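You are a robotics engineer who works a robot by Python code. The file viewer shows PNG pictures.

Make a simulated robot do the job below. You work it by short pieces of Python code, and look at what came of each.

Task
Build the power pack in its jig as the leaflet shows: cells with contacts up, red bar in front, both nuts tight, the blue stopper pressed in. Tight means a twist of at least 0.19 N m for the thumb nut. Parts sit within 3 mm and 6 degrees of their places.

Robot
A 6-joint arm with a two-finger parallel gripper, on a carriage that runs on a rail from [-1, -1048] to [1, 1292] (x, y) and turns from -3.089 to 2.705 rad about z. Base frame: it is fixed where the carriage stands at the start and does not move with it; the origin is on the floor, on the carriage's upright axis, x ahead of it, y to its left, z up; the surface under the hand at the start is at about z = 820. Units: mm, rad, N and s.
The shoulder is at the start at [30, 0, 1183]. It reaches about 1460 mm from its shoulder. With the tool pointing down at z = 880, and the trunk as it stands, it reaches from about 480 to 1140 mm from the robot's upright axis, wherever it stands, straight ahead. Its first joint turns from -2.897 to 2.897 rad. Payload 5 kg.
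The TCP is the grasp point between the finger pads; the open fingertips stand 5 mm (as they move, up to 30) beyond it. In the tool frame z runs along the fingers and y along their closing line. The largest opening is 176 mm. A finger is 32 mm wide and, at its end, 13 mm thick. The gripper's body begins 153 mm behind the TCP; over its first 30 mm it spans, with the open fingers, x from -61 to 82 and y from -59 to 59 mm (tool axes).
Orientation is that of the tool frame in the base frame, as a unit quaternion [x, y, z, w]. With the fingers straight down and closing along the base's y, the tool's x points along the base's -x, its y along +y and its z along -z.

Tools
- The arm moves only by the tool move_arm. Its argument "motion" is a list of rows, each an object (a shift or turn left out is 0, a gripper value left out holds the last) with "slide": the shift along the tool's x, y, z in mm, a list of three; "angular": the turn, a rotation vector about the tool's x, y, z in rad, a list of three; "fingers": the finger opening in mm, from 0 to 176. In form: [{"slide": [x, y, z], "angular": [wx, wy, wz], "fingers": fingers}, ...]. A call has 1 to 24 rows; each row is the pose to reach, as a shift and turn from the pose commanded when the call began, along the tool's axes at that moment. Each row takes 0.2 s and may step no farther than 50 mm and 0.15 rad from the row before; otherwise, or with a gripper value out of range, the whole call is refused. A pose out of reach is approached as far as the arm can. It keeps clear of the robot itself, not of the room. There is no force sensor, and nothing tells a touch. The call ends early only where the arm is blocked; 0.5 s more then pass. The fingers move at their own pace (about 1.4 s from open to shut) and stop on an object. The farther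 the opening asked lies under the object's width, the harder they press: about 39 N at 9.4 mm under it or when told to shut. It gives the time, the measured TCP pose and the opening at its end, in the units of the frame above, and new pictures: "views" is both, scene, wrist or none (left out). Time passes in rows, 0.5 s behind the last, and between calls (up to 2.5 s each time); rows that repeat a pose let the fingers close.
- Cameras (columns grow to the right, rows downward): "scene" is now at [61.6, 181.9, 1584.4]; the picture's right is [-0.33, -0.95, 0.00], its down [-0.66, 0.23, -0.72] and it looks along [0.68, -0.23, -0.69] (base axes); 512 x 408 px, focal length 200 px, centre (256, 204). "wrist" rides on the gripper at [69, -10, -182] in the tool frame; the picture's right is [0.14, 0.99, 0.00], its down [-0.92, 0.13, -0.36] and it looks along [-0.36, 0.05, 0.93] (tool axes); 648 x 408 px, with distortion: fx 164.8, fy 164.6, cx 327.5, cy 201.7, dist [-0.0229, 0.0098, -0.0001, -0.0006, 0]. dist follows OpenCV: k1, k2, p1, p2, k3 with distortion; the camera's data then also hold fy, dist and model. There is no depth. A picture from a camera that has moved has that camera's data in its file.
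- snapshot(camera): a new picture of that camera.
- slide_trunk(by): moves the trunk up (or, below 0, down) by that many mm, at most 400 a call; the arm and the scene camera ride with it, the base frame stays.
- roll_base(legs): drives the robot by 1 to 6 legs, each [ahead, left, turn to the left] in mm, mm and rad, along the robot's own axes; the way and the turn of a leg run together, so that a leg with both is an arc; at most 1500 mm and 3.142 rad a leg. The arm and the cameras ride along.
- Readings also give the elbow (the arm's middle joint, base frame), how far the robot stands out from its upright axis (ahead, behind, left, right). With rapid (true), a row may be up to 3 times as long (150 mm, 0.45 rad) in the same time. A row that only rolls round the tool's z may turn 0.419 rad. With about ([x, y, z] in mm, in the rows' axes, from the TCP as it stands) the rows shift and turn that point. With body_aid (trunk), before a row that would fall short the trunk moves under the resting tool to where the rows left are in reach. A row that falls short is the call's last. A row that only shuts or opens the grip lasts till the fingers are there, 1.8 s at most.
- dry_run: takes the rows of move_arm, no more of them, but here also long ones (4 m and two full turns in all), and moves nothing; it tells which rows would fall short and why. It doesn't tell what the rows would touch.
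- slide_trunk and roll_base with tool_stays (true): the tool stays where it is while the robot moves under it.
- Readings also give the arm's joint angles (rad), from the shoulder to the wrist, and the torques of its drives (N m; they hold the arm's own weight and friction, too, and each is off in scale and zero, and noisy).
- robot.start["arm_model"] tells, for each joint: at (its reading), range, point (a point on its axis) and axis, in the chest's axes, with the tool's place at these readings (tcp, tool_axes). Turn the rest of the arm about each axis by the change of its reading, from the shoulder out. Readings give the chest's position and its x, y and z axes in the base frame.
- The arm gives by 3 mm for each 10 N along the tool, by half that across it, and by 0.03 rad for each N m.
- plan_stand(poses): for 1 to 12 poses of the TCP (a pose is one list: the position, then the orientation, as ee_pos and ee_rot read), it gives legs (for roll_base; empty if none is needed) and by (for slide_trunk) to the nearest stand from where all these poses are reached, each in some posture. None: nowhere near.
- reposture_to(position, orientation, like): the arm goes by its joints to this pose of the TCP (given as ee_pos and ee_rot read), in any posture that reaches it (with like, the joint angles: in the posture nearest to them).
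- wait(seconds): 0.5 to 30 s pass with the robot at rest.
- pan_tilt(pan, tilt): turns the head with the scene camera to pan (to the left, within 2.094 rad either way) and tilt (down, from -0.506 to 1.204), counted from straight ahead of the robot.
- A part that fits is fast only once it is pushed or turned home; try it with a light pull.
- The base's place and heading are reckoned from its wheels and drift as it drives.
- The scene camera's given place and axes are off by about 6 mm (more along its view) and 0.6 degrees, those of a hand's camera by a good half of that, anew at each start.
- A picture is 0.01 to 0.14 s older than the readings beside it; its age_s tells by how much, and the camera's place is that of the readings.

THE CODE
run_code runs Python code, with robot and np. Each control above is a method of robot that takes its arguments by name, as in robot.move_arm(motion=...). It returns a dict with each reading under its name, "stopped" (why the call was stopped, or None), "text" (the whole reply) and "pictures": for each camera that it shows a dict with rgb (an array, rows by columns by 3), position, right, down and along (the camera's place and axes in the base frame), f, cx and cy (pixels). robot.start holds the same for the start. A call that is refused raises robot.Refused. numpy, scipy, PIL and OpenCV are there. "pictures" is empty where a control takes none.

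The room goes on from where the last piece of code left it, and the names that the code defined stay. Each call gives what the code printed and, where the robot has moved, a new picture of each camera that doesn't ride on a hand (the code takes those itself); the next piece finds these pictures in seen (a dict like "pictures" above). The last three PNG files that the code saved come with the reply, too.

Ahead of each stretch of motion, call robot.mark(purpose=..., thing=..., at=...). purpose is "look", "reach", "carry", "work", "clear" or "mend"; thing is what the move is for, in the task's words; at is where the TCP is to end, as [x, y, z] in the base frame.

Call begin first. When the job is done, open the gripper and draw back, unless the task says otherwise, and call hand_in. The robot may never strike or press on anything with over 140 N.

Request:
begin()

```text
The code runs in /workdir/runs/start0.
clock: 0.0
ee_pos: [614.8, -619.1, 1107.9]
ee_rot: [0.0, 1.0, -0.001, 0.0]
width: 175.8
joint angles: [0.815, 0.667, 0.0, 1.497, 0.0, 0.979, -0.815]
joint torques: [-9.11, -56.92, 2.24, -17.39, 1.23, 0.29, 0.56]
elbow: [331.0, -315.7, 1665.5]
trunk travel left (down, up): [-150.0, 200.0]
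robot x, y, heading: [2.0, -1.3, 0.002]
stands out: [684.0, 247.0, 1522.0, 1278.0]
chest position: [1.3, 0.7, 1183.5]
chest axes: [[1.0, 0.0, 0.0], [0.0, 1.0, 0.0], [0.0, 0.0, 1.0]]
head pan, tilt: [-0.332, 0.768]
at 0 s; pictures: scene
```

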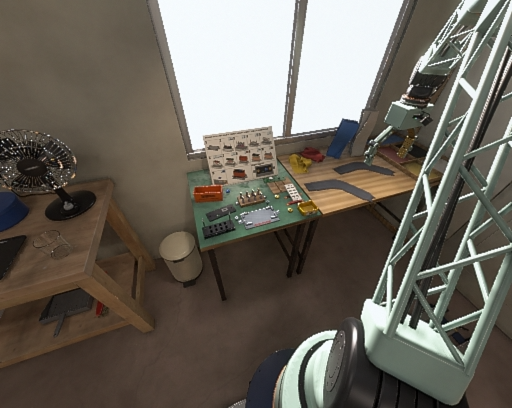

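```python
import json
from PIL import Image
s=robot.start
for k,v in s.items():
    if k not in('pictures',): print(k, v)
print(s['pictures'].keys())
for c,p in s['pictures'].items():
    print(c,{k:v for k,v in p.items() if k!='rgb'})
def save(rgb,name,box=None,z=1):
    im=Image.fromarray(np.asarray(rgb).astype(np.uint8))
    if box: im=im.crop(box)
    im=im.resize((int(im.width*z),int(im.height*z)),Image.BICUBIC)
    im.save(name)
r=robot.snapshot(camera='wrist')
print(r['text'])
save(r['pictures']['wrist']['rgb'],'w.png',None,2)
save(s['pictures']['scene']['rgb'],'s.png',(180,115,340,255),7)
import os; print(os.listdir('.'))
```

```text
stopped None
text clock: 0.0
ee_pos: [614.8, -619.1, 1107.9]
ee_rot: [0.0, 1.0, -0.001, 0.0]
width: 175.8
joint angles: [0.815, 0.667, 0.0, 1.497, 0.0, 0.979, -0.815]
joint torques: [-9.11, -56.92, 2.24, -17.39, 1.23, 0.29, 0.56]
elbow: [331.0, -315.7, 1665.5]
trunk travel left (down, up): [-150.0, 200.0]
robot x, y, heading: [2.0, -1.3, 0.002]
stands out: [684.0, 247.0, 1522.0, 1278.0]
chest position: [1.3, 0.7, 1183.5]
chest axes: [[1.0, 0.0, 0.0], [0.0, 1.0, 0.0], [0.0, 0.0, 1.0]]
head pan, tilt: [-0.332, 0.768]
clock 0.0
ee_pos [614.8, -619.1, 1107.9]
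ee_rot [0.0, 1.0, -0.001, 0.0]
width 175.8
joint angles [0.815, 0.667, 0.0, 1.497, 0.0, 0.979, -0.815]
joint torques [-9.11, -56.92, 2.24, -17.39, 1.23, 0.29, 0.56]
elbow [331.0, -315.7, 1665.5]
trunk travel left (down, up) [-150.0, 200.0]
robot x, y, heading [2.0, -1.3, 0.002]
stands out [684.0, 247.0, 1522.0, 1278.0]
chest position [1.3, 0.7, 1183.5]
chest axes [[1.0, 0.0, 0.0], [0.0, 1.0, 0.0], [0.0, 0.0, 1.0]]
head pan, tilt [-0.332, 0.768]
arm_model {'at': [0.81489, 0.66602, 0.0, 1.49697, 0.0, 0.97861, -0.81489], 'range': [[-2.86234, 2.86234], [-1.46608, 2.05949], [0.0, 0.0], [0.03491, 2.56563], [-2.86234, 2.86234], [-2.00713, 2.00713], [-3.00197, 3.00197]], 'point': [[30.0, 0.0, -178.0], [30.0, 0.0, 0.0], [112.6, -87.6, 153.2], [329.6, -317.8, 483.0], [432.5, -426.9, 436.3], [614.5, -620.0, 257.8], [614.5, -620.0, 187.8]], 'axis': [[0.0, 0.0, -1.0], [0.7276, 0.686, 0.0], [0.0, 0.0, 0.0], [0.7276, 0.686, 0.0], [0.5692, -0.6037, -0.5582], [0.7276, 0.686, 0.0], [-0.0001, 0.0, -1.0]], 'slides': [False, False, False, False, False, False, False], 'tcp': [614.5, -620.0, -75.2], 'tool_axes': [[-1.0, 0.0, 0.0001], [0.0, 1.0, 0.0], [-0.0001, 0.0, -1.0]]}
dict_keys(['scene', 'wrist'])
scene {'position': array([  61.6,  181.9, 1584.4]), 'right': array([-0.3251, -0.9457,  0.    ]), 'down': array([-0.6569,  0.2259, -0.7193]), 'along': array([ 0.6802, -0.2339, -0.6947]), 'f': 200.2, 'cx': 256.0, 'cy': 204.0, 'age_s': 0.019}
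wrist {'position': array([ 545.3, -628.8, 1290. ]), 'right': array([-1.369e-01,  9.906e-01,  5.000e-04]), 'down': array([0.9233, 0.1274, 0.3622]), 'along': array([ 0.3588,  0.05  , -0.932 ]), 'f': 164.8, 'cx': 327.5, 'cy': 201.7, 'fy': 164.6, 'dist': array([-0.0229,  0.0098, -0.0001, -0.0006,  0.    ]), 'model': 'radial', 'age_s': 0.03}
taken
['now.json', '.link', '.new', '.mark', 's.png', 'w.png', '.shown', 'printed.txt', 'pics']
at 0 s; pictures: w.png, s.png
```

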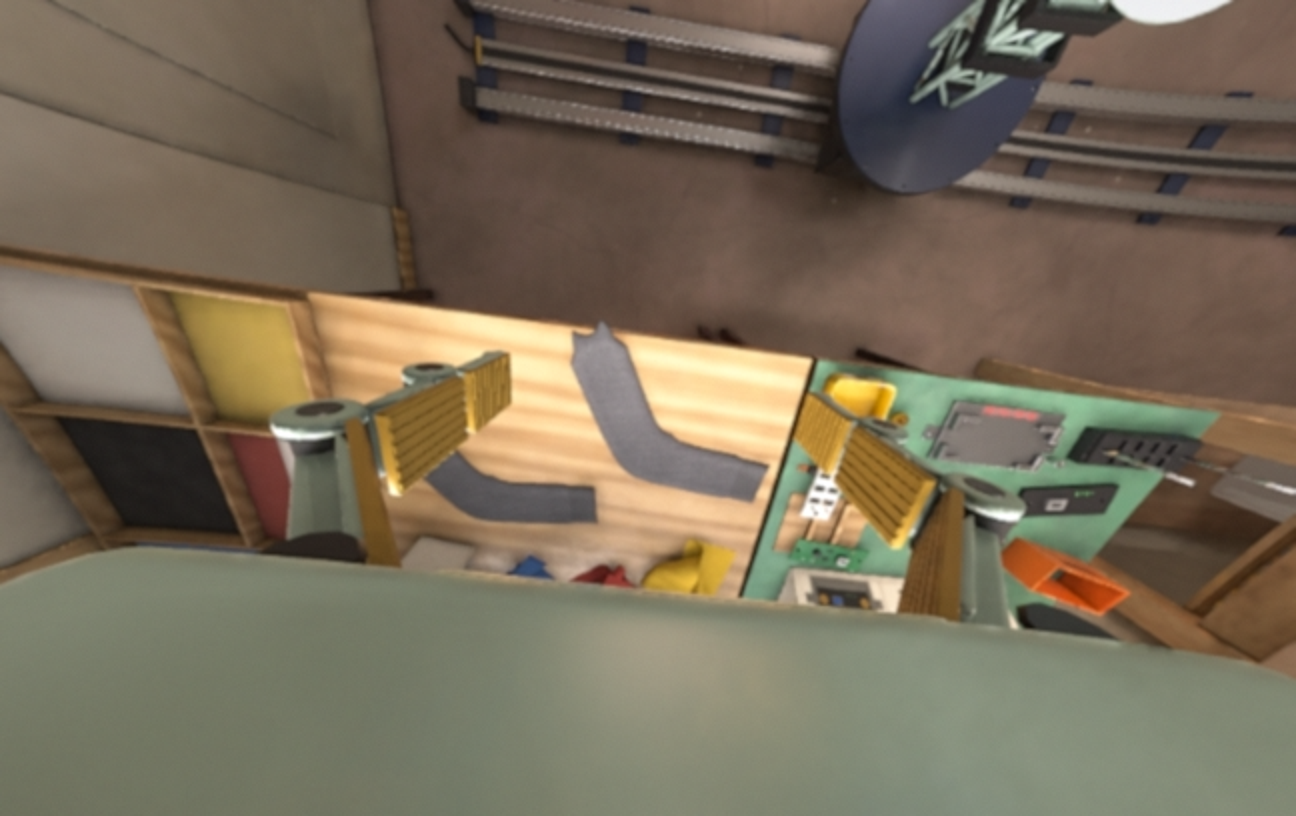

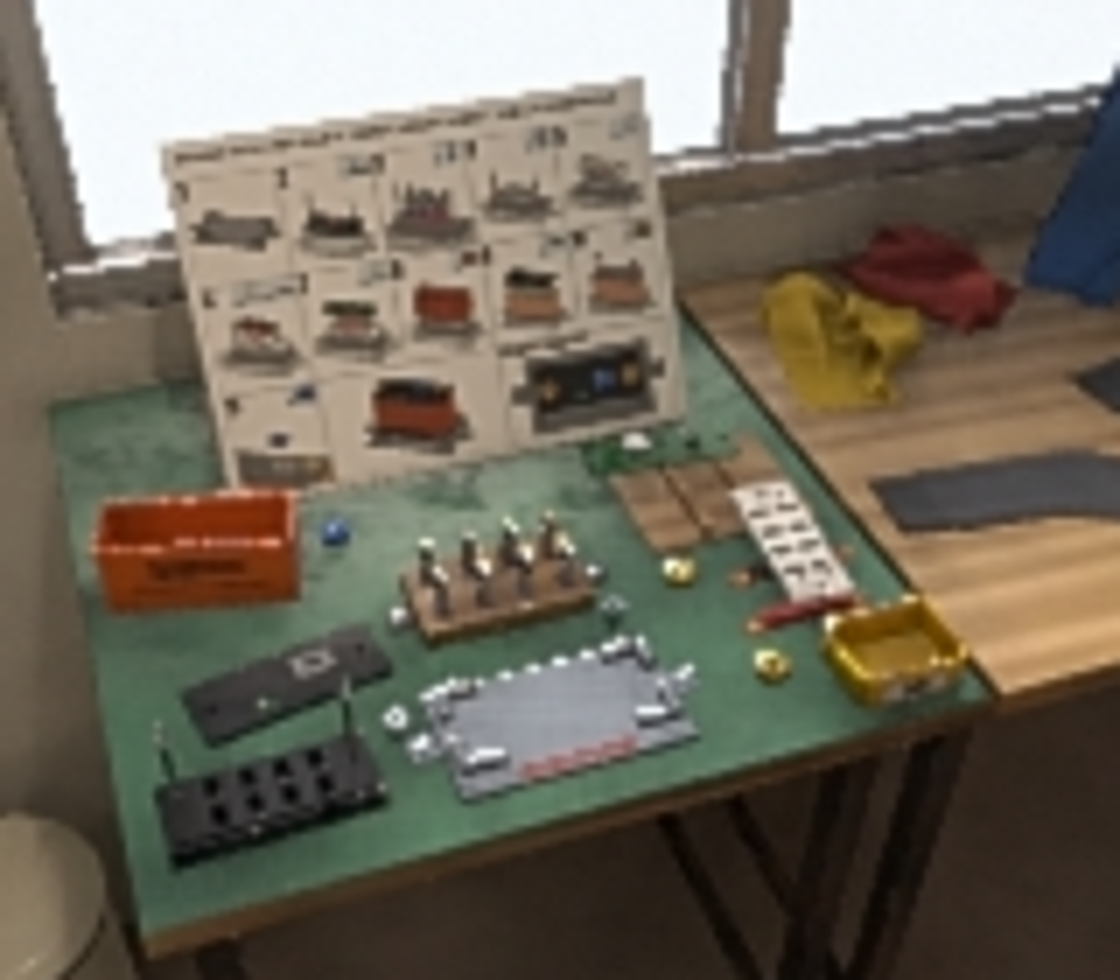

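```python
import cv2
from scipy.spatial.transform import Rotation as R
np.set_printoptions(precision=1,suppress=True,linewidth=160)
def ray(p,u,v):
    if 'dist' in p:
        K=np.array([[p['f'],0,p['cx']],[0,p['fy'],p['cy']],[0,0,1.]])
        x,y=cv2.undistortPoints(np.array([[[u,v]]],float),K,np.array(p['dist'],float)).ravel()
    else:
        x,y=(u-p['cx'])/p['f'],(v-p['cy'])/p['f']
    return np.array(p['along'])+x*np.array(p['right'])+y*np.array(p['down'])
def onz(p,u,v,z):
    d=ray(p,u,v); o=np.array(p['position']); return o+d*(z-o[2])/d[2]
def proj(p,P):
    P=np.atleast_2d(P).astype(float)-np.array(p['position'])
    x=P@p['right']/(P@p['along']); y=P@p['down']/(P@p['along'])
    if 'dist' in p:
        k1,k2,p1,p2,k3=p['dist']; r2=x*x+y*y; a=1+k1*r2+k2*r2**2+k3*r2**3
        x,y=x*a+2*p1*x*y+p2*(r2+2*x*x), y*a+p1*(r2+2*y*y)+2*p2*x*y
    return np.stack([p['cx']+p['f']*x,p['cy']+p.get('fy',p['f'])*y],-1)
S0=s['pictures']['scene']; W0=s['pictures']['wrist']
def c(u,v): return 180+u/7,115+v/7
for n,(u,v,z) in dict(tabFL=(145,935,820),tabFR=(1000,697,820),tabBL=(48,403,820),jig=(550,715,825),jigFL=(462,800,820),jigFR=(698,738,820),base=(270,800,835),lid=(290,685,825),box=(200,570,850),stopper=(335,532,825),cells=(500,580,850),pcb=(650,450,830),white=(790,540,830),bar=(800,612,825),nut1=(678,570,825),nut2=(770,665,825),tray=(895,650,830),leafBL=(232,490,820),leafBR=(685,425,820)).items():
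    print(n,onz(S0,*c(u,v),z))
print(open('now.json').read()[:1500]); print(os.listdir('pics'))
```

```text
tabFL [619.3 251.2 820. ]
tabFR [ 621.8 -379.2  820. ]
tabBL [1238.3  257.1  820. ]
jig [709.4 -54.8 825. ]
jigFL [658.6  28.  820. ]
jigFR [ 657.7 -150.1  820. ]
base [689.3 154.7 835. ]
lid [800.9 118.6 825. ]
box [922.  161.7 850. ]
stopper [962.3  46.4 825. ]
cells [834.4 -57.5 850. ]
pcb [ 975.4 -243.2  830. ]
white [ 824.3 -305.6  830. ]
bar [ 748.4 -277.1  825. ]
nut1 [ 825.2 -206.   825. ]
nut2 [ 703.4 -229.2  825. ]
tray [ 682.7 -323.3  830. ]
leafBL [1052.6  117.4  820. ]
leafBR [1012.2 -293.8  820. ]
{"scene": "pics/001_scene"}
['001_scene.png', '000_scene.png', '000_wrist.json', '000_scene.json', '000_wrist.png', '002_wrist.png', '002_wrist.json', '001_scene.json']
at 0 s; pictures: none, as the robot has not moved
```

```python
from scipy.optimize import least_squares
obs=np.array([c(165,145),c(642,78),c(232,490),c(685,425)])
def leaf(q):
    x,y,yaw,w,h,t=q
    e=np.array([np.sin(yaw),-np.cos(yaw),0]); n=np.array([np.cos(yaw),np.sin(yaw),0]); up=n*np.sin(t)+np.array([0,0,np.cos(t)])
    o=np.array([x,y,822])
    return np.array([o-e*w/2+up*h,o+e*w/2+up*h,o-e*w/2,o+e*w/2])
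f=least_squares(lambda q:(proj(S0,leaf(q))-obs).ravel(),[1030,-90,0,410,290,.3])
print(np.round(f.x,3).tolist(),f.fun,leaf(f.x))
save(W0['rgb'],'w.png',(370,160,630,330),5)
```

```text
[1030.314, -88.096, -0.065, 414.181, 296.219, 0.583] [-0.  -0.8  0.1  0.9  0.   0.7 -0.1 -0.7] [[1206.5  108.  1069.3]
 [1179.6 -305.3 1069.3]
 [1043.8  118.6  822. ]
 [1016.9 -294.7  822. ]]
at 0 s; pictures: w.png
```

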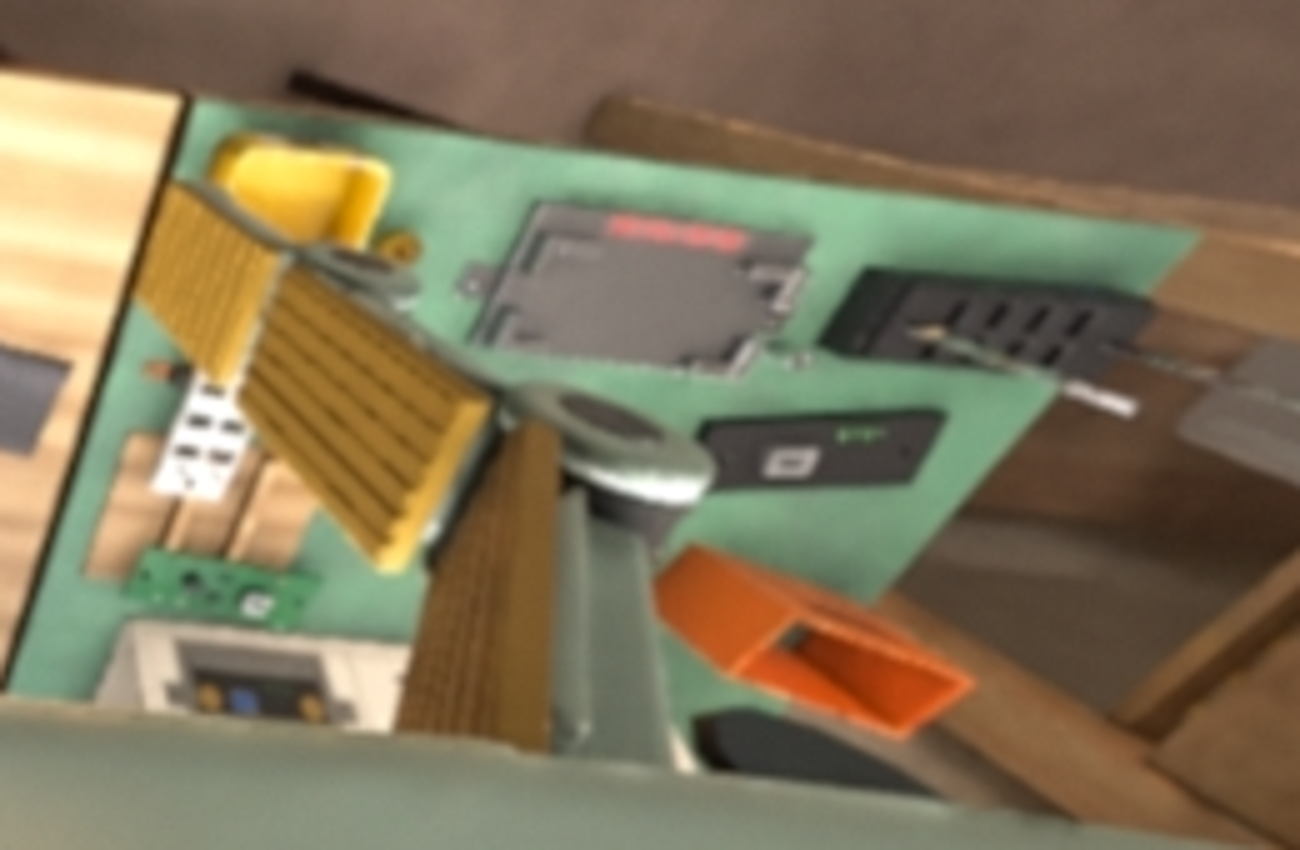

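```python
from scipy.spatial.transform import Slerp
import pickle
RD=R.from_matrix(np.array([[-1,0,0],[0,1,0],[0,0,-1.]]))
def ori(yaw=0,pitch=0,roll=0):
    # degrees; yaw about base z, pitch tilts fingers forward, roll tilts them to the left
    return R.from_euler('z',yaw,degrees=True)*R.from_euler('y',-pitch,degrees=True)*R.from_euler('x',roll,degrees=True)*RD
class St: pass
st=St(); st.p=np.array([614.5,-620.0,1107.8]); st.R=RD; st.g=176.; st.log=[]; st.pics=[]
def rows_from(poses):
    rows=[]
    for p,Rr,g in poses:
        row={'slide':[float(x) for x in st.R.inv().apply(p-st.p)],'angular':[float(x) for x in (st.R.inv()*Rr).as_rotvec()]}
        if g is not None: row['fingers']=float(g)
        rows.append(row)
    return rows
def send(poses,views='wrist',quiet=False,**kw):
    r=None
    for i in range(0,len(poses),24):
        ch=poses[i:i+24]; last=i+24>=len(poses)
        r=robot.move_arm(motion=rows_from(ch),views=views if last else 'none',**kw)
        st.p=np.array(ch[-1][0],float); st.R=ch[-1][1]
        for _,_,g in ch:
            if g is not None: st.g=g
        if r['stopped']:
            print('STOPPED',r['stopped']); print(r['text']); break
    rec(r,quiet)
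    return r
def rec(r,quiet=False):
    st.r=r
    e=np.array(r['ee_pos'])-st.p; er=(R.from_quat(r['ee_rot'])*st.R.inv()).as_rotvec()
    st.log.append(dict(p=st.p.copy(),R=st.R,g=st.g,mp=np.array(r['ee_pos']),mR=R.from_quat(r['ee_rot']),w=r['width'],q=r['joint angles'],tq=r['joint torques'],t=r['clock']))
    idx=None
    if 'wrist' in r['pictures']:
        pc=dict(r['pictures']['wrist']); pc.update(st.log[-1]); st.pics.append(pc); idx=len(st.pics)-1
    if not quiet: print(f"t={r['clock']} cmd={st.p} err={e} rerr(mrad)={er*1000} w={r['width']} pic={idx} tq={r['joint torques']}")
def path(wps,v=45,w=0.14,ease=True,blend=40):
    # wps: list of (pos,R or None,g or None); smooth path through them, corners rounded
    P=[st.p.copy()];Rs=[st.R];G=[None]
    for p,Rr,g in wps:
        P.append(np.array(p,float)); Rs.append(Rr if Rr is not None else Rs[-1]); G.append(g)
    L=[max(np.linalg.norm(P[i+1]-P[i])/v,(Rs[i].inv()*Rs[i+1]).magnitude()/w,1e-3) for i in range(len(P)-1)]
    T=np.concatenate([[0],np.cumsum(L)]); P=np.array(P); sl=Slerp(T,R.concatenate(Rs))
    def pos(t):
        for k in range(1,len(T)-1):
            b=min(blend/v,L[k-1]/2,L[k]/2)
            if abs(t-T[k])<b:
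                a=np.array([np.interp(T[k]-b,T,P[:,j]) for j in range(3)]); c_=np.array([np.interp(T[k]+b,T,P[:,j]) for j in range(3)])
                u=(t-T[k]+b)/(2*b); return (1-u)**2*a+2*u*(1-u)*P[k]+u*u*c_
        return np.array([np.interp(t,T,P[:,j]) for j in range(3)])
    if ease and T[-1]>0.6:
        n=int(np.ceil(T[-1]+1.4)); sp=np.ones(n); sp[0]=.5; sp[-1]=.35; 
        if n>2: sp[-2]=.75
    else:
        n=max(1,int(np.ceil(T[-1]))); sp=np.ones(n)
    ts=np.cumsum(sp)/sp.sum()*T[-1]; out=[]
    for t in ts:
        t=min(t,T[-1]); k=min(max(np.searchsorted(T,t-1e-9),1),len(T)-1)
        g=None
        for j in range(k,0,-1):
            if G[j] is not None: g=G[j]; break
        out.append((pos(t),sl(t),g))
    return out
def go(*wps,views='wrist',v=45,w=0.14,blend=40,**kw):
    return send(path(list(wps),v,w,blend=blend),views,**kw)
def show(i=-1,name='w.png',box=None,z=2,flip=False):
    im=Image.fromarray(st.pics[i]['rgb'].astype(np.uint8))
    if box: im=im.crop(box)
    im=im.resize((int(im.width*z),int(im.height*z)),Image.BICUBIC)
    if flip: im=im.rotate(180)
    im.save(name)
robot.mark(purpose='look',thing='parts and leaflet',at=[860,-200,1000])
r=go(([860,-200,1000],ori(0,20),None))
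show(-1,'w.png',None,2.4,True)
print(r['text'])
```

```text
t=3.1 cmd=[ 860. -200. 1000.] err=[ 0.  -1.   0.9] rerr(mrad)=[-3.6  1.3 -2.7] w=175.8 pic=0 tq=[-10.63, -53.89, 1.69, -12.76, 0.57, -0.59, 1.11]
clock: 3.1
ee_pos: [860.0, -201.0, 1000.9]
ee_rot: [0.001, 0.985, -0.002, 0.173]
width: 175.8
joint angles: [0.271, 0.66, 0.0, 1.859, 0.293, 0.302, -0.534]
joint torques: [-10.63, -53.89, 1.69, -12.76, 0.57, -0.59, 1.11]
elbow: [449.4, -117.6, 1668.3]
joints allow a turn about the tool's z of: [3.491, -2.443]
trunk travel left (down, up): [-150.0, 200.0]
robot x, y, heading: [2.0, -1.3, 0.002]
stands out: [877.0, 247.0, 1522.0, 1278.0]
chest position: [1.3, 0.6, 1183.5]
chest axes: [[1.0, -0.0001, 0.0], [0.0001, 1.0, 0.0001], [0.0, -0.0001, 1.0]]
head pan, tilt: [-0.332, 0.768]
at 3 s; pictures: scene, w.png
```

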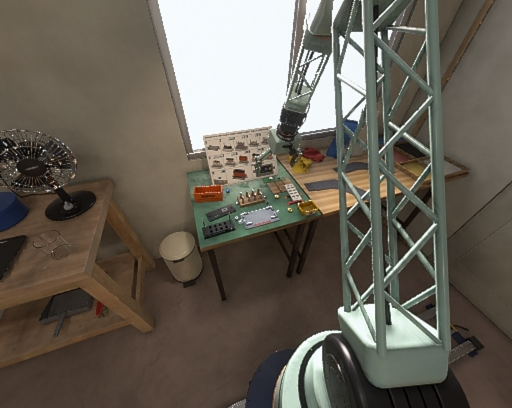

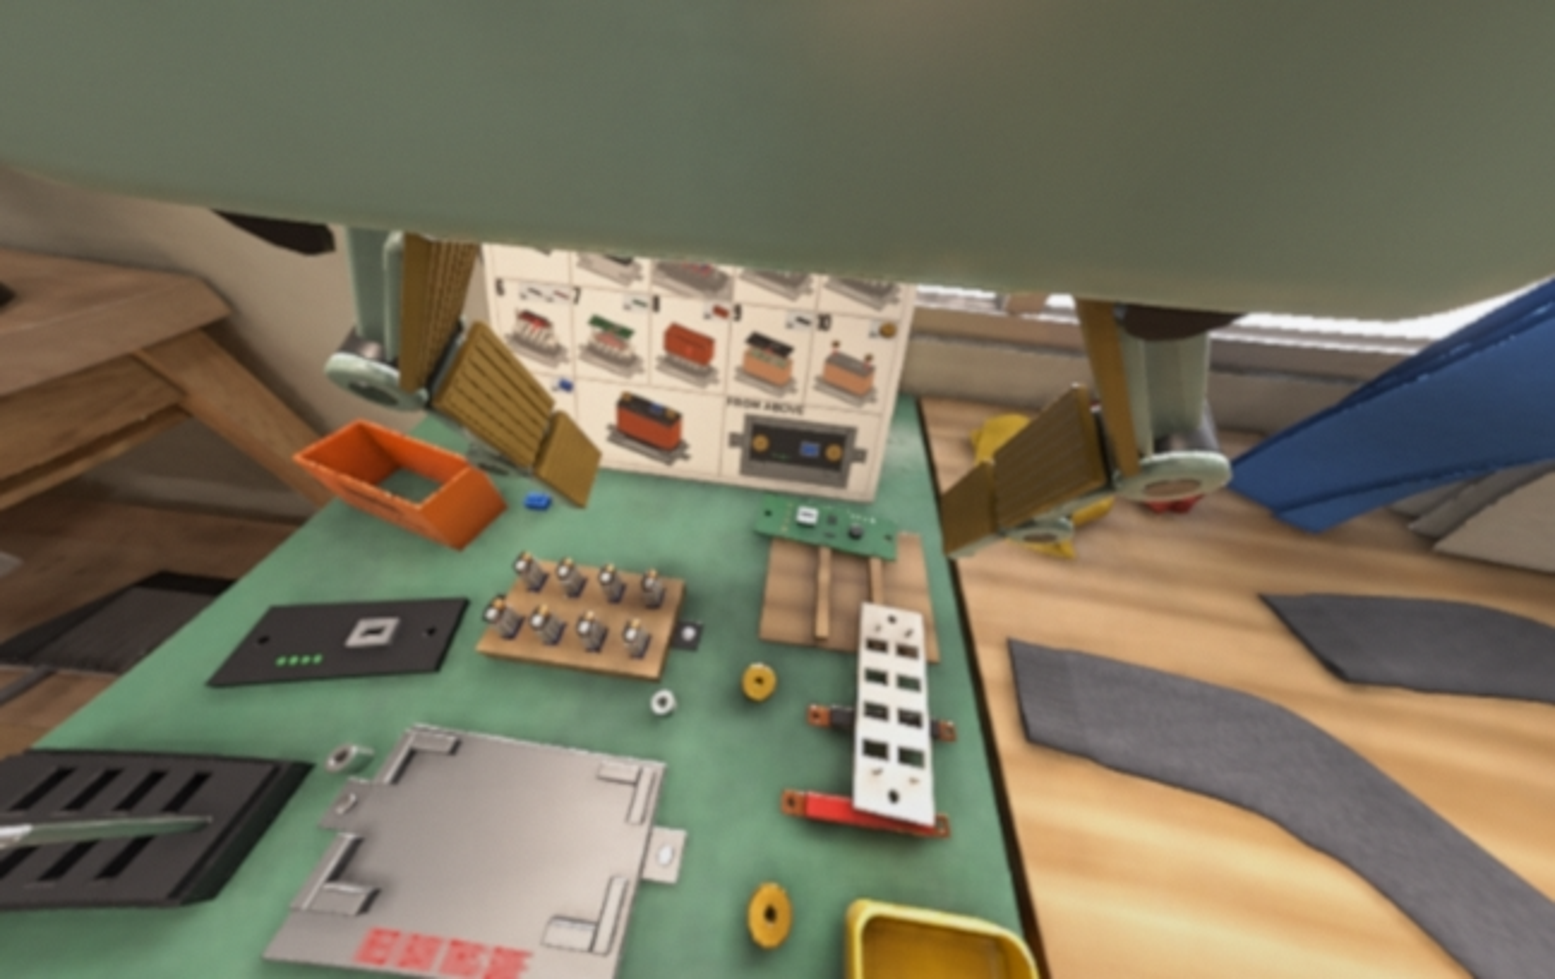

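```python
P0=st.pics[0]
def fl(x,y,z=2.4): return 648-x/z,408-y/z
L=leaf(f.x)
print(proj(P0,L), fl(873,497), fl(917,290), fl(482,243))
e=np.linspace(0,1,6)[:,None]
print(proj(P0,L[3]+(L[1]-L[3])*e)); print(proj(P0,L[2]+(L[0]-L[2])*e))
show(0,'a.png',(230,30,470,240),6,True)
show(0,'b.png',(340,0,648,250),5,True)
```

```text
[[436.2 345.8]
 [257.7 327.3]
 [433.  222.7]
 [287.2 196.5]] (284.25, 200.91666666666666) (265.91666666666663, 287.16666666666663) (447.16666666666663, 306.75)
[[287.2 196.5]
 [282.1 218.7]
 [276.7 242.7]
 [270.9 268.7]
 [264.6 296.7]
 [257.7 327.3]]
[[433.  222.7]
 [433.6 243.8]
 [434.2 266.5]
 [434.8 290.9]
 [435.4 317.2]
 [436.2 345.8]]
at 3 s; pictures: a.png, b.png
```

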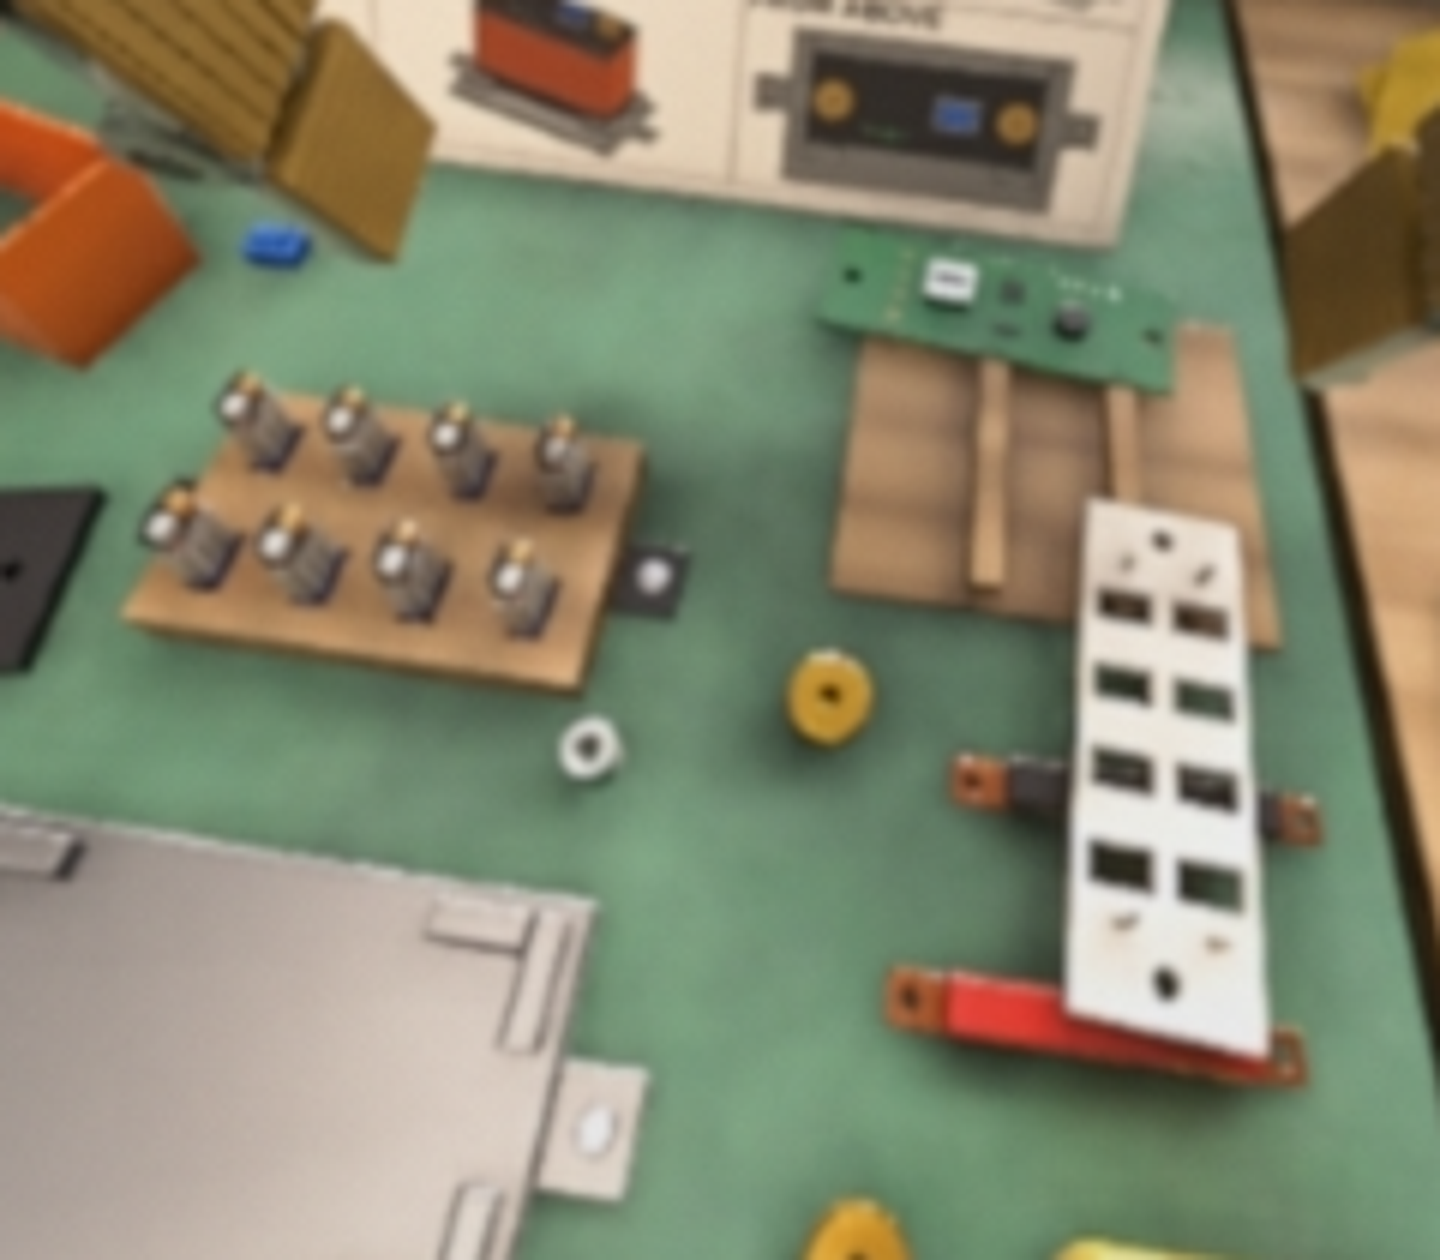

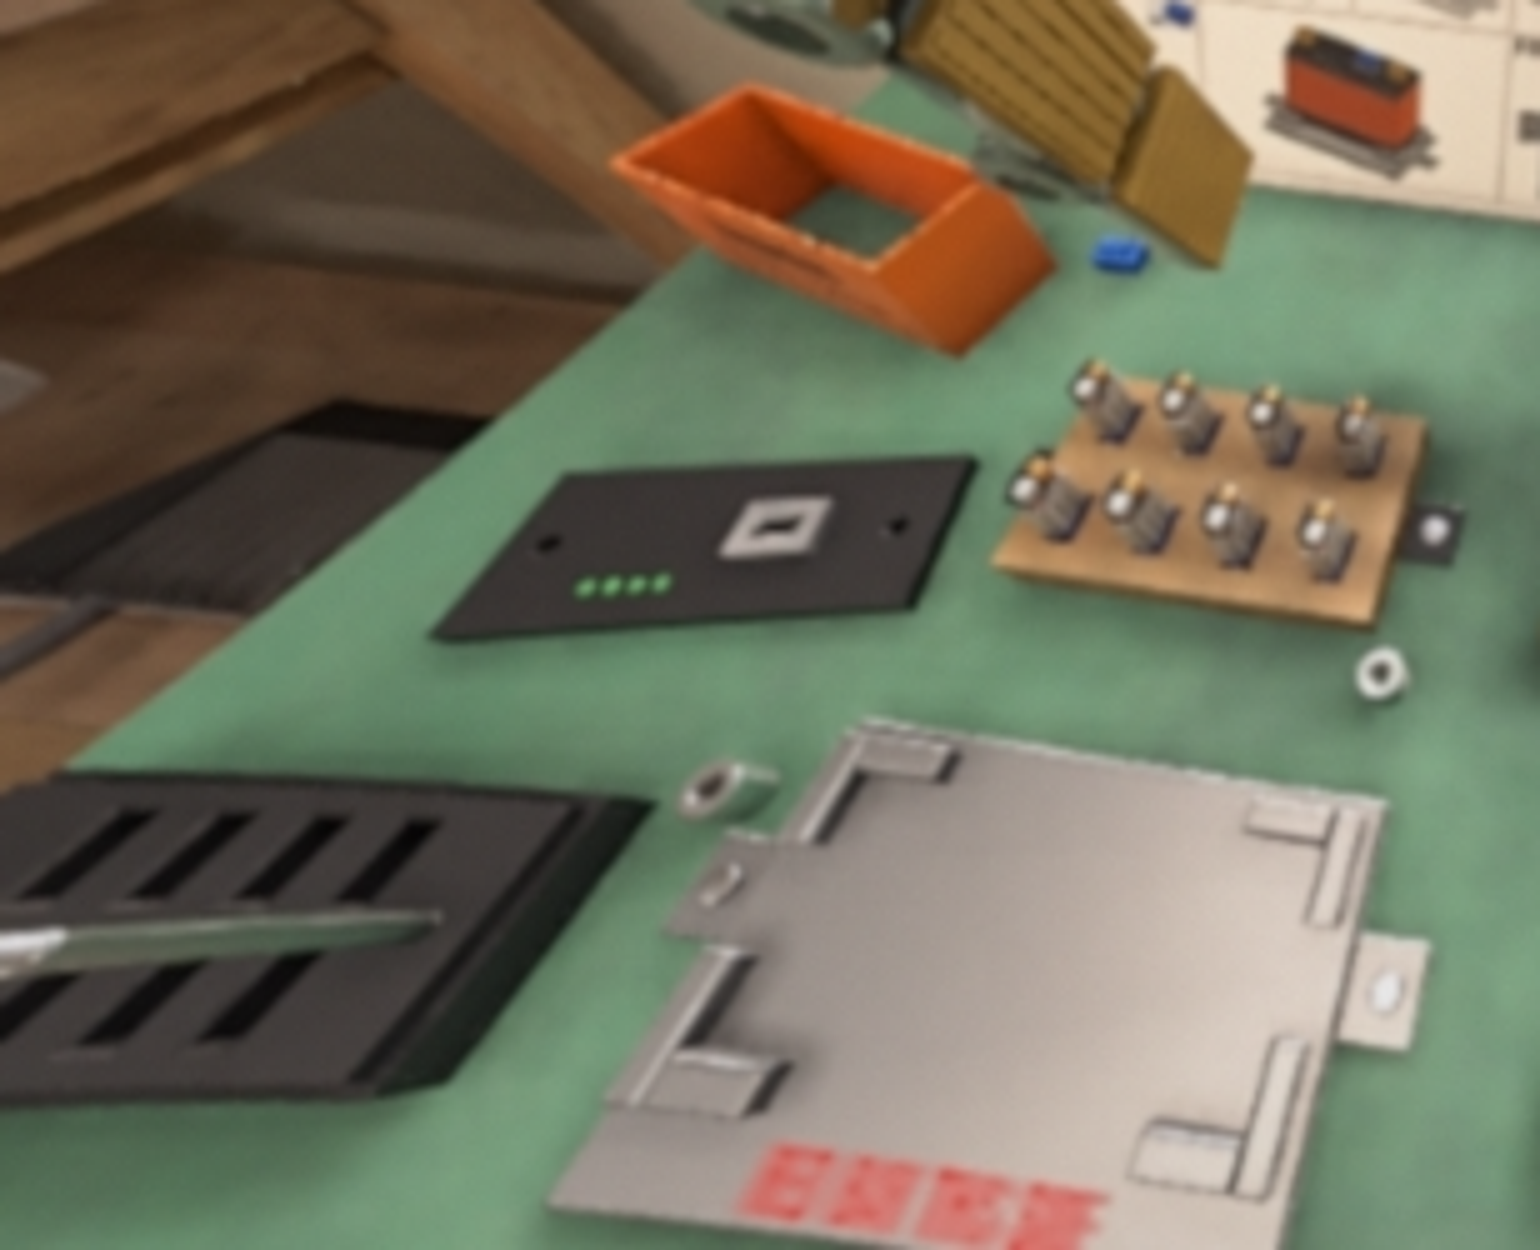

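```python
show(0,'a.png',(255,190,475,320),7,True)
save(seen['scene']['rgb'],'s.png',(198,120,286,190),14)
save(S0['rgb'],'s0.png',(198,120,286,190),14)
```

```text
at 3 s; pictures: a.png, s.png, s0.png
```

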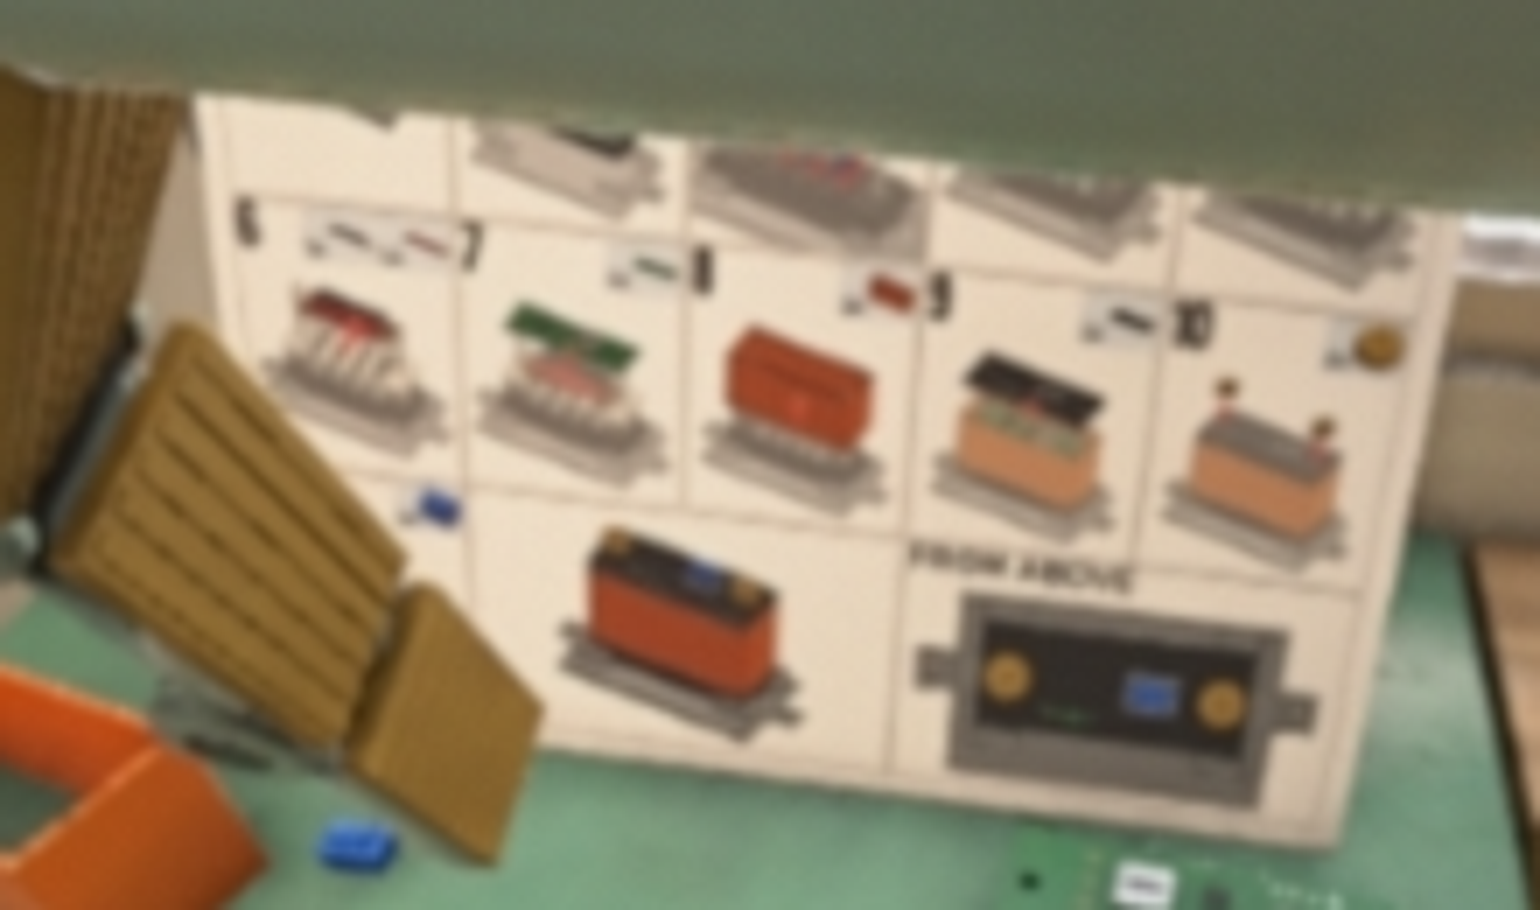

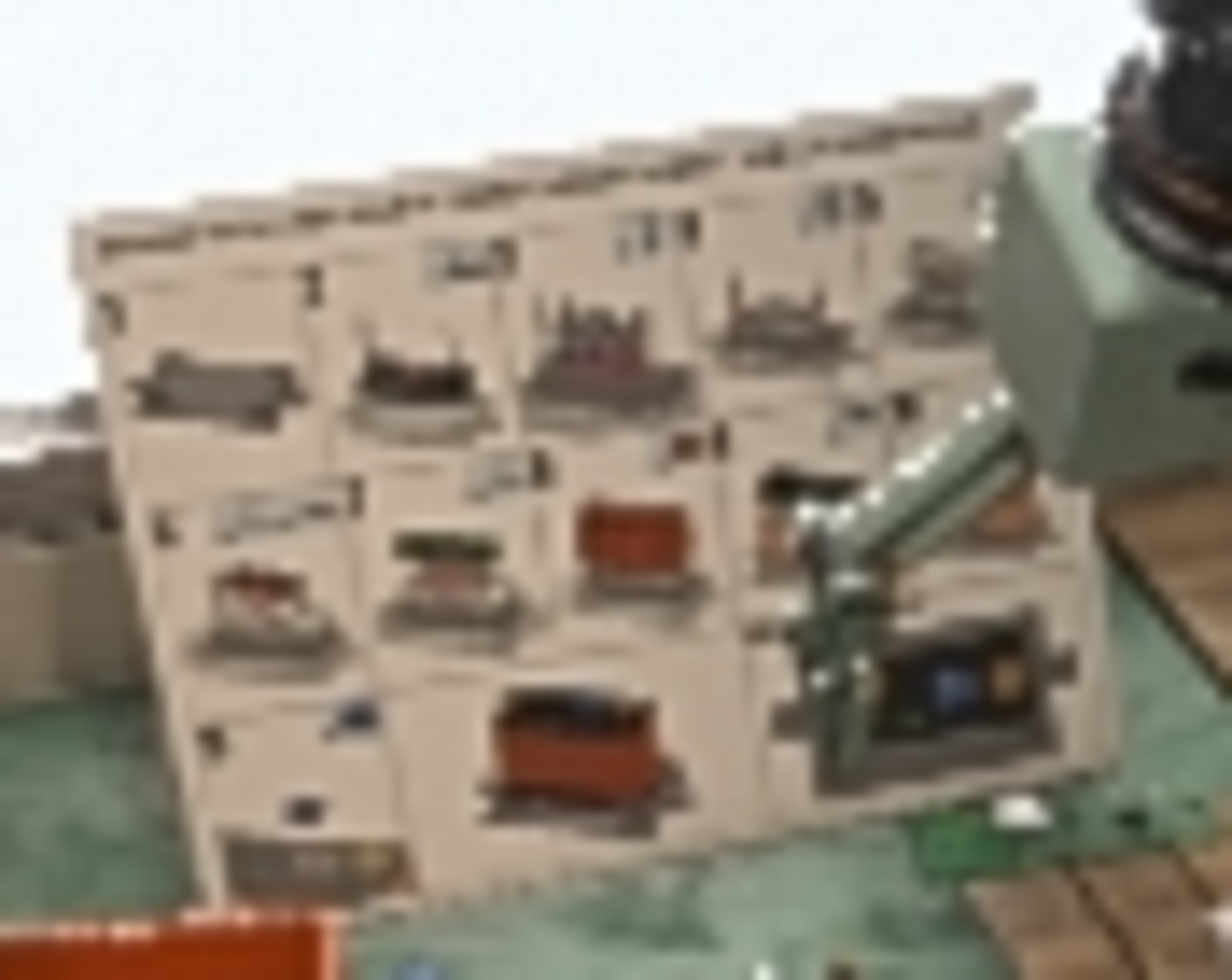

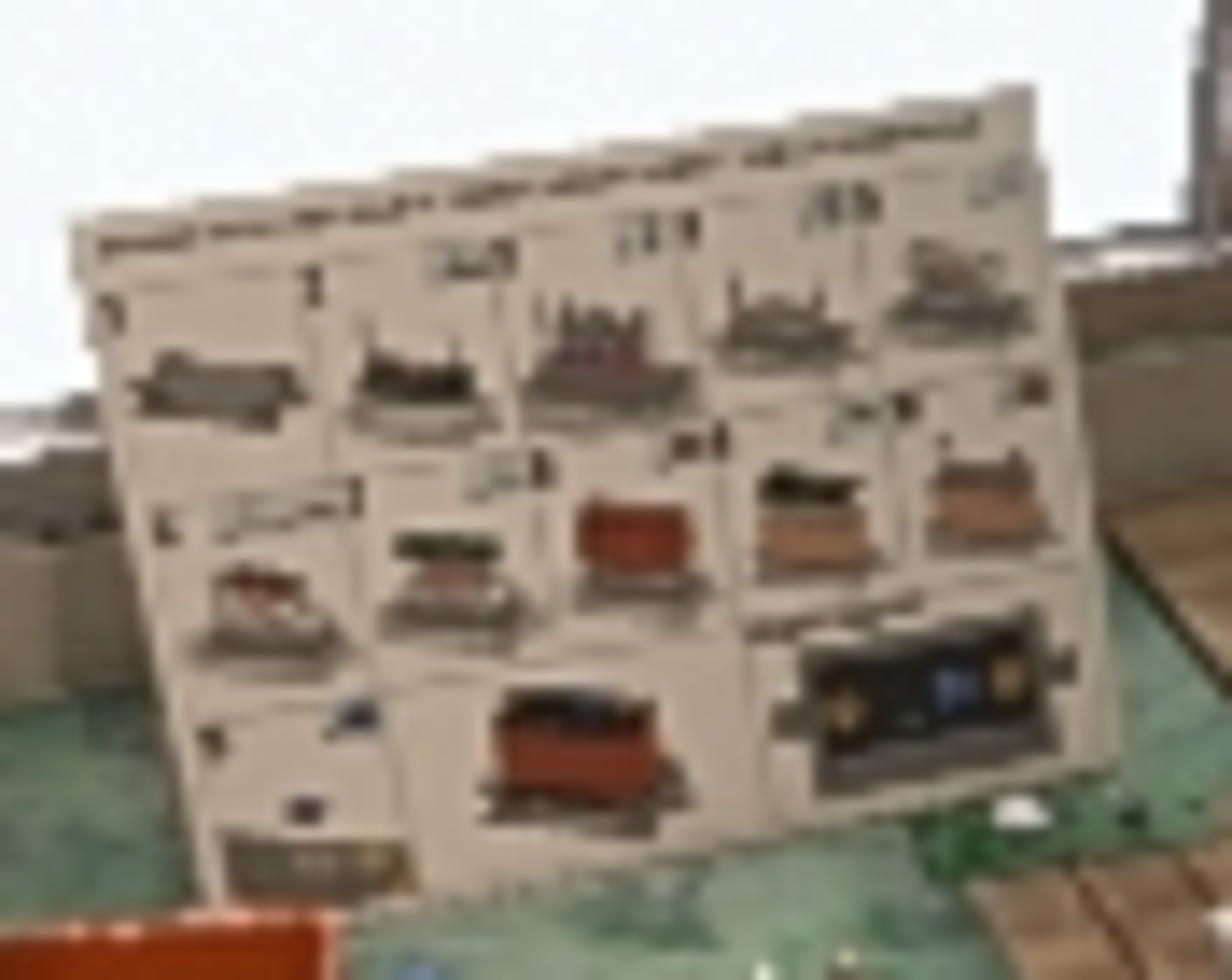

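```python
def tri(obs):
    A=np.zeros((3,3));b=np.zeros(3)
    for p,(u,v) in obs:
        d=ray(p,u,v); d/=np.linalg.norm(d); M=np.eye(3)-np.outer(d,d); A+=M; b+=M@np.array(p['position'])
    X=np.linalg.solve(A,b)
    return X,[np.round(proj(p,X)[0]-uv,1).tolist() for p,uv in obs]
def wa(x,y): return (475-x/7,320-y/7)
def sa(x,y): return (198+x/14,120+y/14)
pts=[]
for n,a,b in [('6',(248,222),(165,527)),('8',(703,272),(541,470)),('10',(1192,325),(903,407)),('nut',(1378,345),(1033,388)),('blue',(440,507),(357,715)),('blue2',(1152,695),(955,688)),('BR',(1337,848),(1122,772)),('sleeve',(800,388),(635,535))]:
    X,e=tri([(P0,wa(*a)),(S0,sa(*b))]); print(n,X,e); pts.append(X)
pts=np.array(pts); u_,s_,vt=np.linalg.svd(pts-pts.mean(0)); print(np.round(vt[2],3).tolist(),s_,pts.mean(0))
```

```text
6 [1109.6  103.4  975.8] [[0.0, -0.5], [-0.0, -0.2]]
8 [1110.1  -56.6  973.1] [[0.2, -1.0], [0.0, -0.4]]
10 [1110.1 -221.3  973. ] [[0.4, -0.9], [0.1, -0.3]]
nut [1102.7 -280.3  976.1] [[0.7, -1.1], [0.2, -0.4]]
blue [1067.7   41.5  896.8] [[-0.0, -0.6], [-0.1, -0.3]]
blue2 [1053.7 -227.   860.2] [[-0.1, -0.7], [-0.1, -0.2]]
BR [1046.2 -311.   798.2] [[-0.3, -0.4], [-0.2, -0.1]]
sleeve [1093.   -91.7  944.4] [[0.1, -1.0], [-0.0, -0.4]]
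[0.929, 0.008, -0.371] [413.  171.1  15.2] [1086.7 -130.4  924.7]
at 3 s; pictures: none, as the robot has not moved
```

```python
Ln=-vt[2]*np.sign(vt[2][0]); Lo=pts.mean(0)
def onplane(p,u,v,o,n):
    d=ray(p,u,v); c_=np.array(p['position']); return c_+d*((o-c_)@n)/(d@n)
for a in [(75,222),(1033,85),(205,905),(1122,772)]: print(onplane(S0,*sa(*a),Lo,Ln))
foot=np.array([1120,-90,1008.]); Rl=ori(0,73)
cam=foot+Ln*222; tcp=cam-Rl.apply([69,-10,-182]); print(tcp,(tcp-Lo)@Ln)
pp=path([(tcp,Rl,None)])
print(robot.dry_run(motion=rows_from(pp))['text'])
```

```text
[1150.4  113.5 1089.3]
[1152.9 -293.3 1087.2]
[1046.1  120.3  828.4]
[1039.3 -309.   802.4]
[1108.1  -81.7 1103.1] 45.93290073352823
would fall short: row 7, 8, 9 (row 7: joint 4, 6 at its end (1 is at the shoulder); short by 26.0 mm and 0.087 rad; another posture of the arm reaches the last pose; with body_aid the robot looks for a place from which the rows are in reach)
at 3 s; pictures: scene
```

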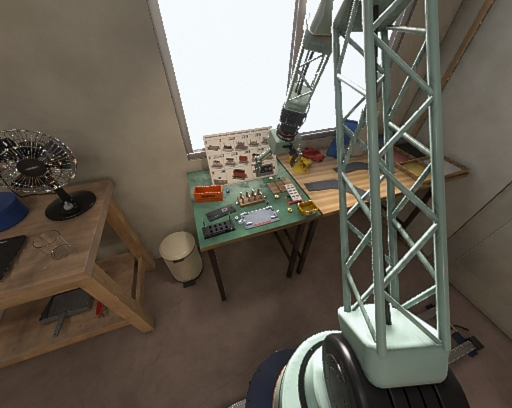

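```python
AM=robot.start['arm_model']; chest=np.array([0,0,1183.])
def fk(q,pts_out=False):
    T=np.eye(4); out=[]
    for i in range(7):
        ax=np.array(AM['axis'][i]); pt=np.array(AM['point'][i])
        out.append(T[:3,:3]@pt+T[:3,3]+chest)
        if np.linalg.norm(ax)<.5: continue
        Rm=R.from_rotvec(ax/np.linalg.norm(ax)*(q[i]-AM['at'][i])).as_matrix()
        M=np.eye(4); M[:3,:3]=Rm; M[:3,3]=pt-Rm@pt; T=T@M
    p=T[:3,:3]@np.array(AM['tcp'])+T[:3,3]+chest; Rm=R.from_matrix(T[:3,:3]@np.array(AM['tool_axes']).T)
    return (p,Rm,out) if pts_out else (p,Rm)
def ik(p,Rr,q0):
    idx=[0,1,3,4,5,6]
    def res(x):
        q=np.zeros(7); q[idx]=x; pp,RR=fk(q); return np.concatenate([pp-p,300*(RR*Rr.inv()).as_rotvec(),0.05*(x-np.array(q0)[idx])])
    x=least_squares(res,np.array(q0)[idx]).x; q=np.zeros(7); q[idx]=x; return q
print(fk(st.r['joint angles'])[0])
def inpl(p,pitch): return (np.array(p,float),ori(np.degrees(np.arctan2(p[1],p[0])),pitch),None)
wps=[inpl([890,-165,1025],24),inpl([960,-130,1060],40),inpl([1030,-100,1085],57),inpl([1105,-85,1103],73)]
pp=path(wps)
q=st.r['joint angles']
for p,Rr,g in pp:
    q=ik(p,Rr,q); print(p,np.round(q,2).tolist())
print(robot.dry_run(motion=rows_from(pp))['text'])
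```

```text
[ 859.5 -200.8  999.2]
[ 870.7 -187.6 1008.9] [0.24, 0.65, 0.0, 1.86, 0.24, 0.27, -0.4]
[ 894.9 -164.4 1026.5] [0.19, 0.64, 0.0, 1.86, 0.02, 0.21, -0.02]
[ 927.6 -146.2 1043.8] [0.16, 0.63, 0.0, 1.89, 0.09, 0.05, -0.09]
[ 961.5 -129.8 1059.6] [0.14, 0.64, 0.0, 1.91, -0.04, -0.11, 0.03]
[ 994.5 -115.2 1072.3] [0.12, 0.66, 0.0, 1.92, -0.02, -0.28, 0.01]
[1027.9 -102.4 1083.5] [0.1, 0.7, 0.0, 1.92, -0.01, -0.46, 0.01]
[1064.   -93.2 1093.1] [0.09, 0.75, 0.0, 1.9, -0.01, -0.62, 0.0]
[1091.9  -87.6 1099.9] [0.08, 0.79, 0.0, 1.87, -0.0, -0.74, 0.0]
[1105.  -85. 1103.] [0.08, 0.81, 0.0, 1.85, -0.0, -0.79, 0.0]
every row is in reach
at 3 s; pictures: scene
```

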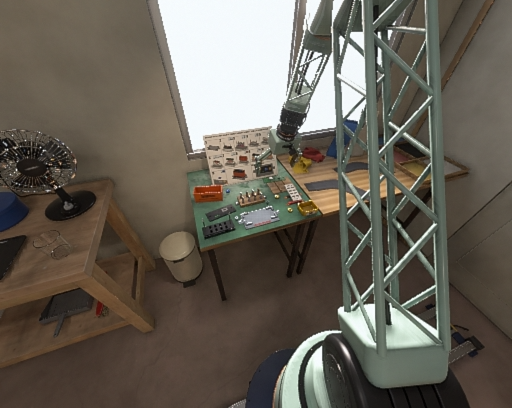

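```python
robot.mark(purpose='look',thing='leaflet',at=[1105,-85,1103])
r=go(*wps[:3])
r=go(wps[3])
show(-2,'a.png',None,2.4,True)
show(-1,'b.png',(150,0,520,290),4,True)
```

```text
t=5.4 cmd=[1030. -100. 1085.] err=[ 1.1 -0.5 -0.4] rerr(mrad)=[-0.7 10.2 -1.8] w=175.8 pic=1 tq=[-8.89, -55.45, 2.08, -14.48, 1.01, -2.3, 0.61]
t=6.7 cmd=[1105.  -85. 1103.] err=[-2.1 -1.1  1.8] rerr(mrad)=[ 0.   3.1 -0.5] w=175.8 pic=2 tq=[-9.1, -59.34, 1.88, -13.56, 1.19, -2.64, 0.64]
at 7 s; pictures: scene, a.png, b.png
```

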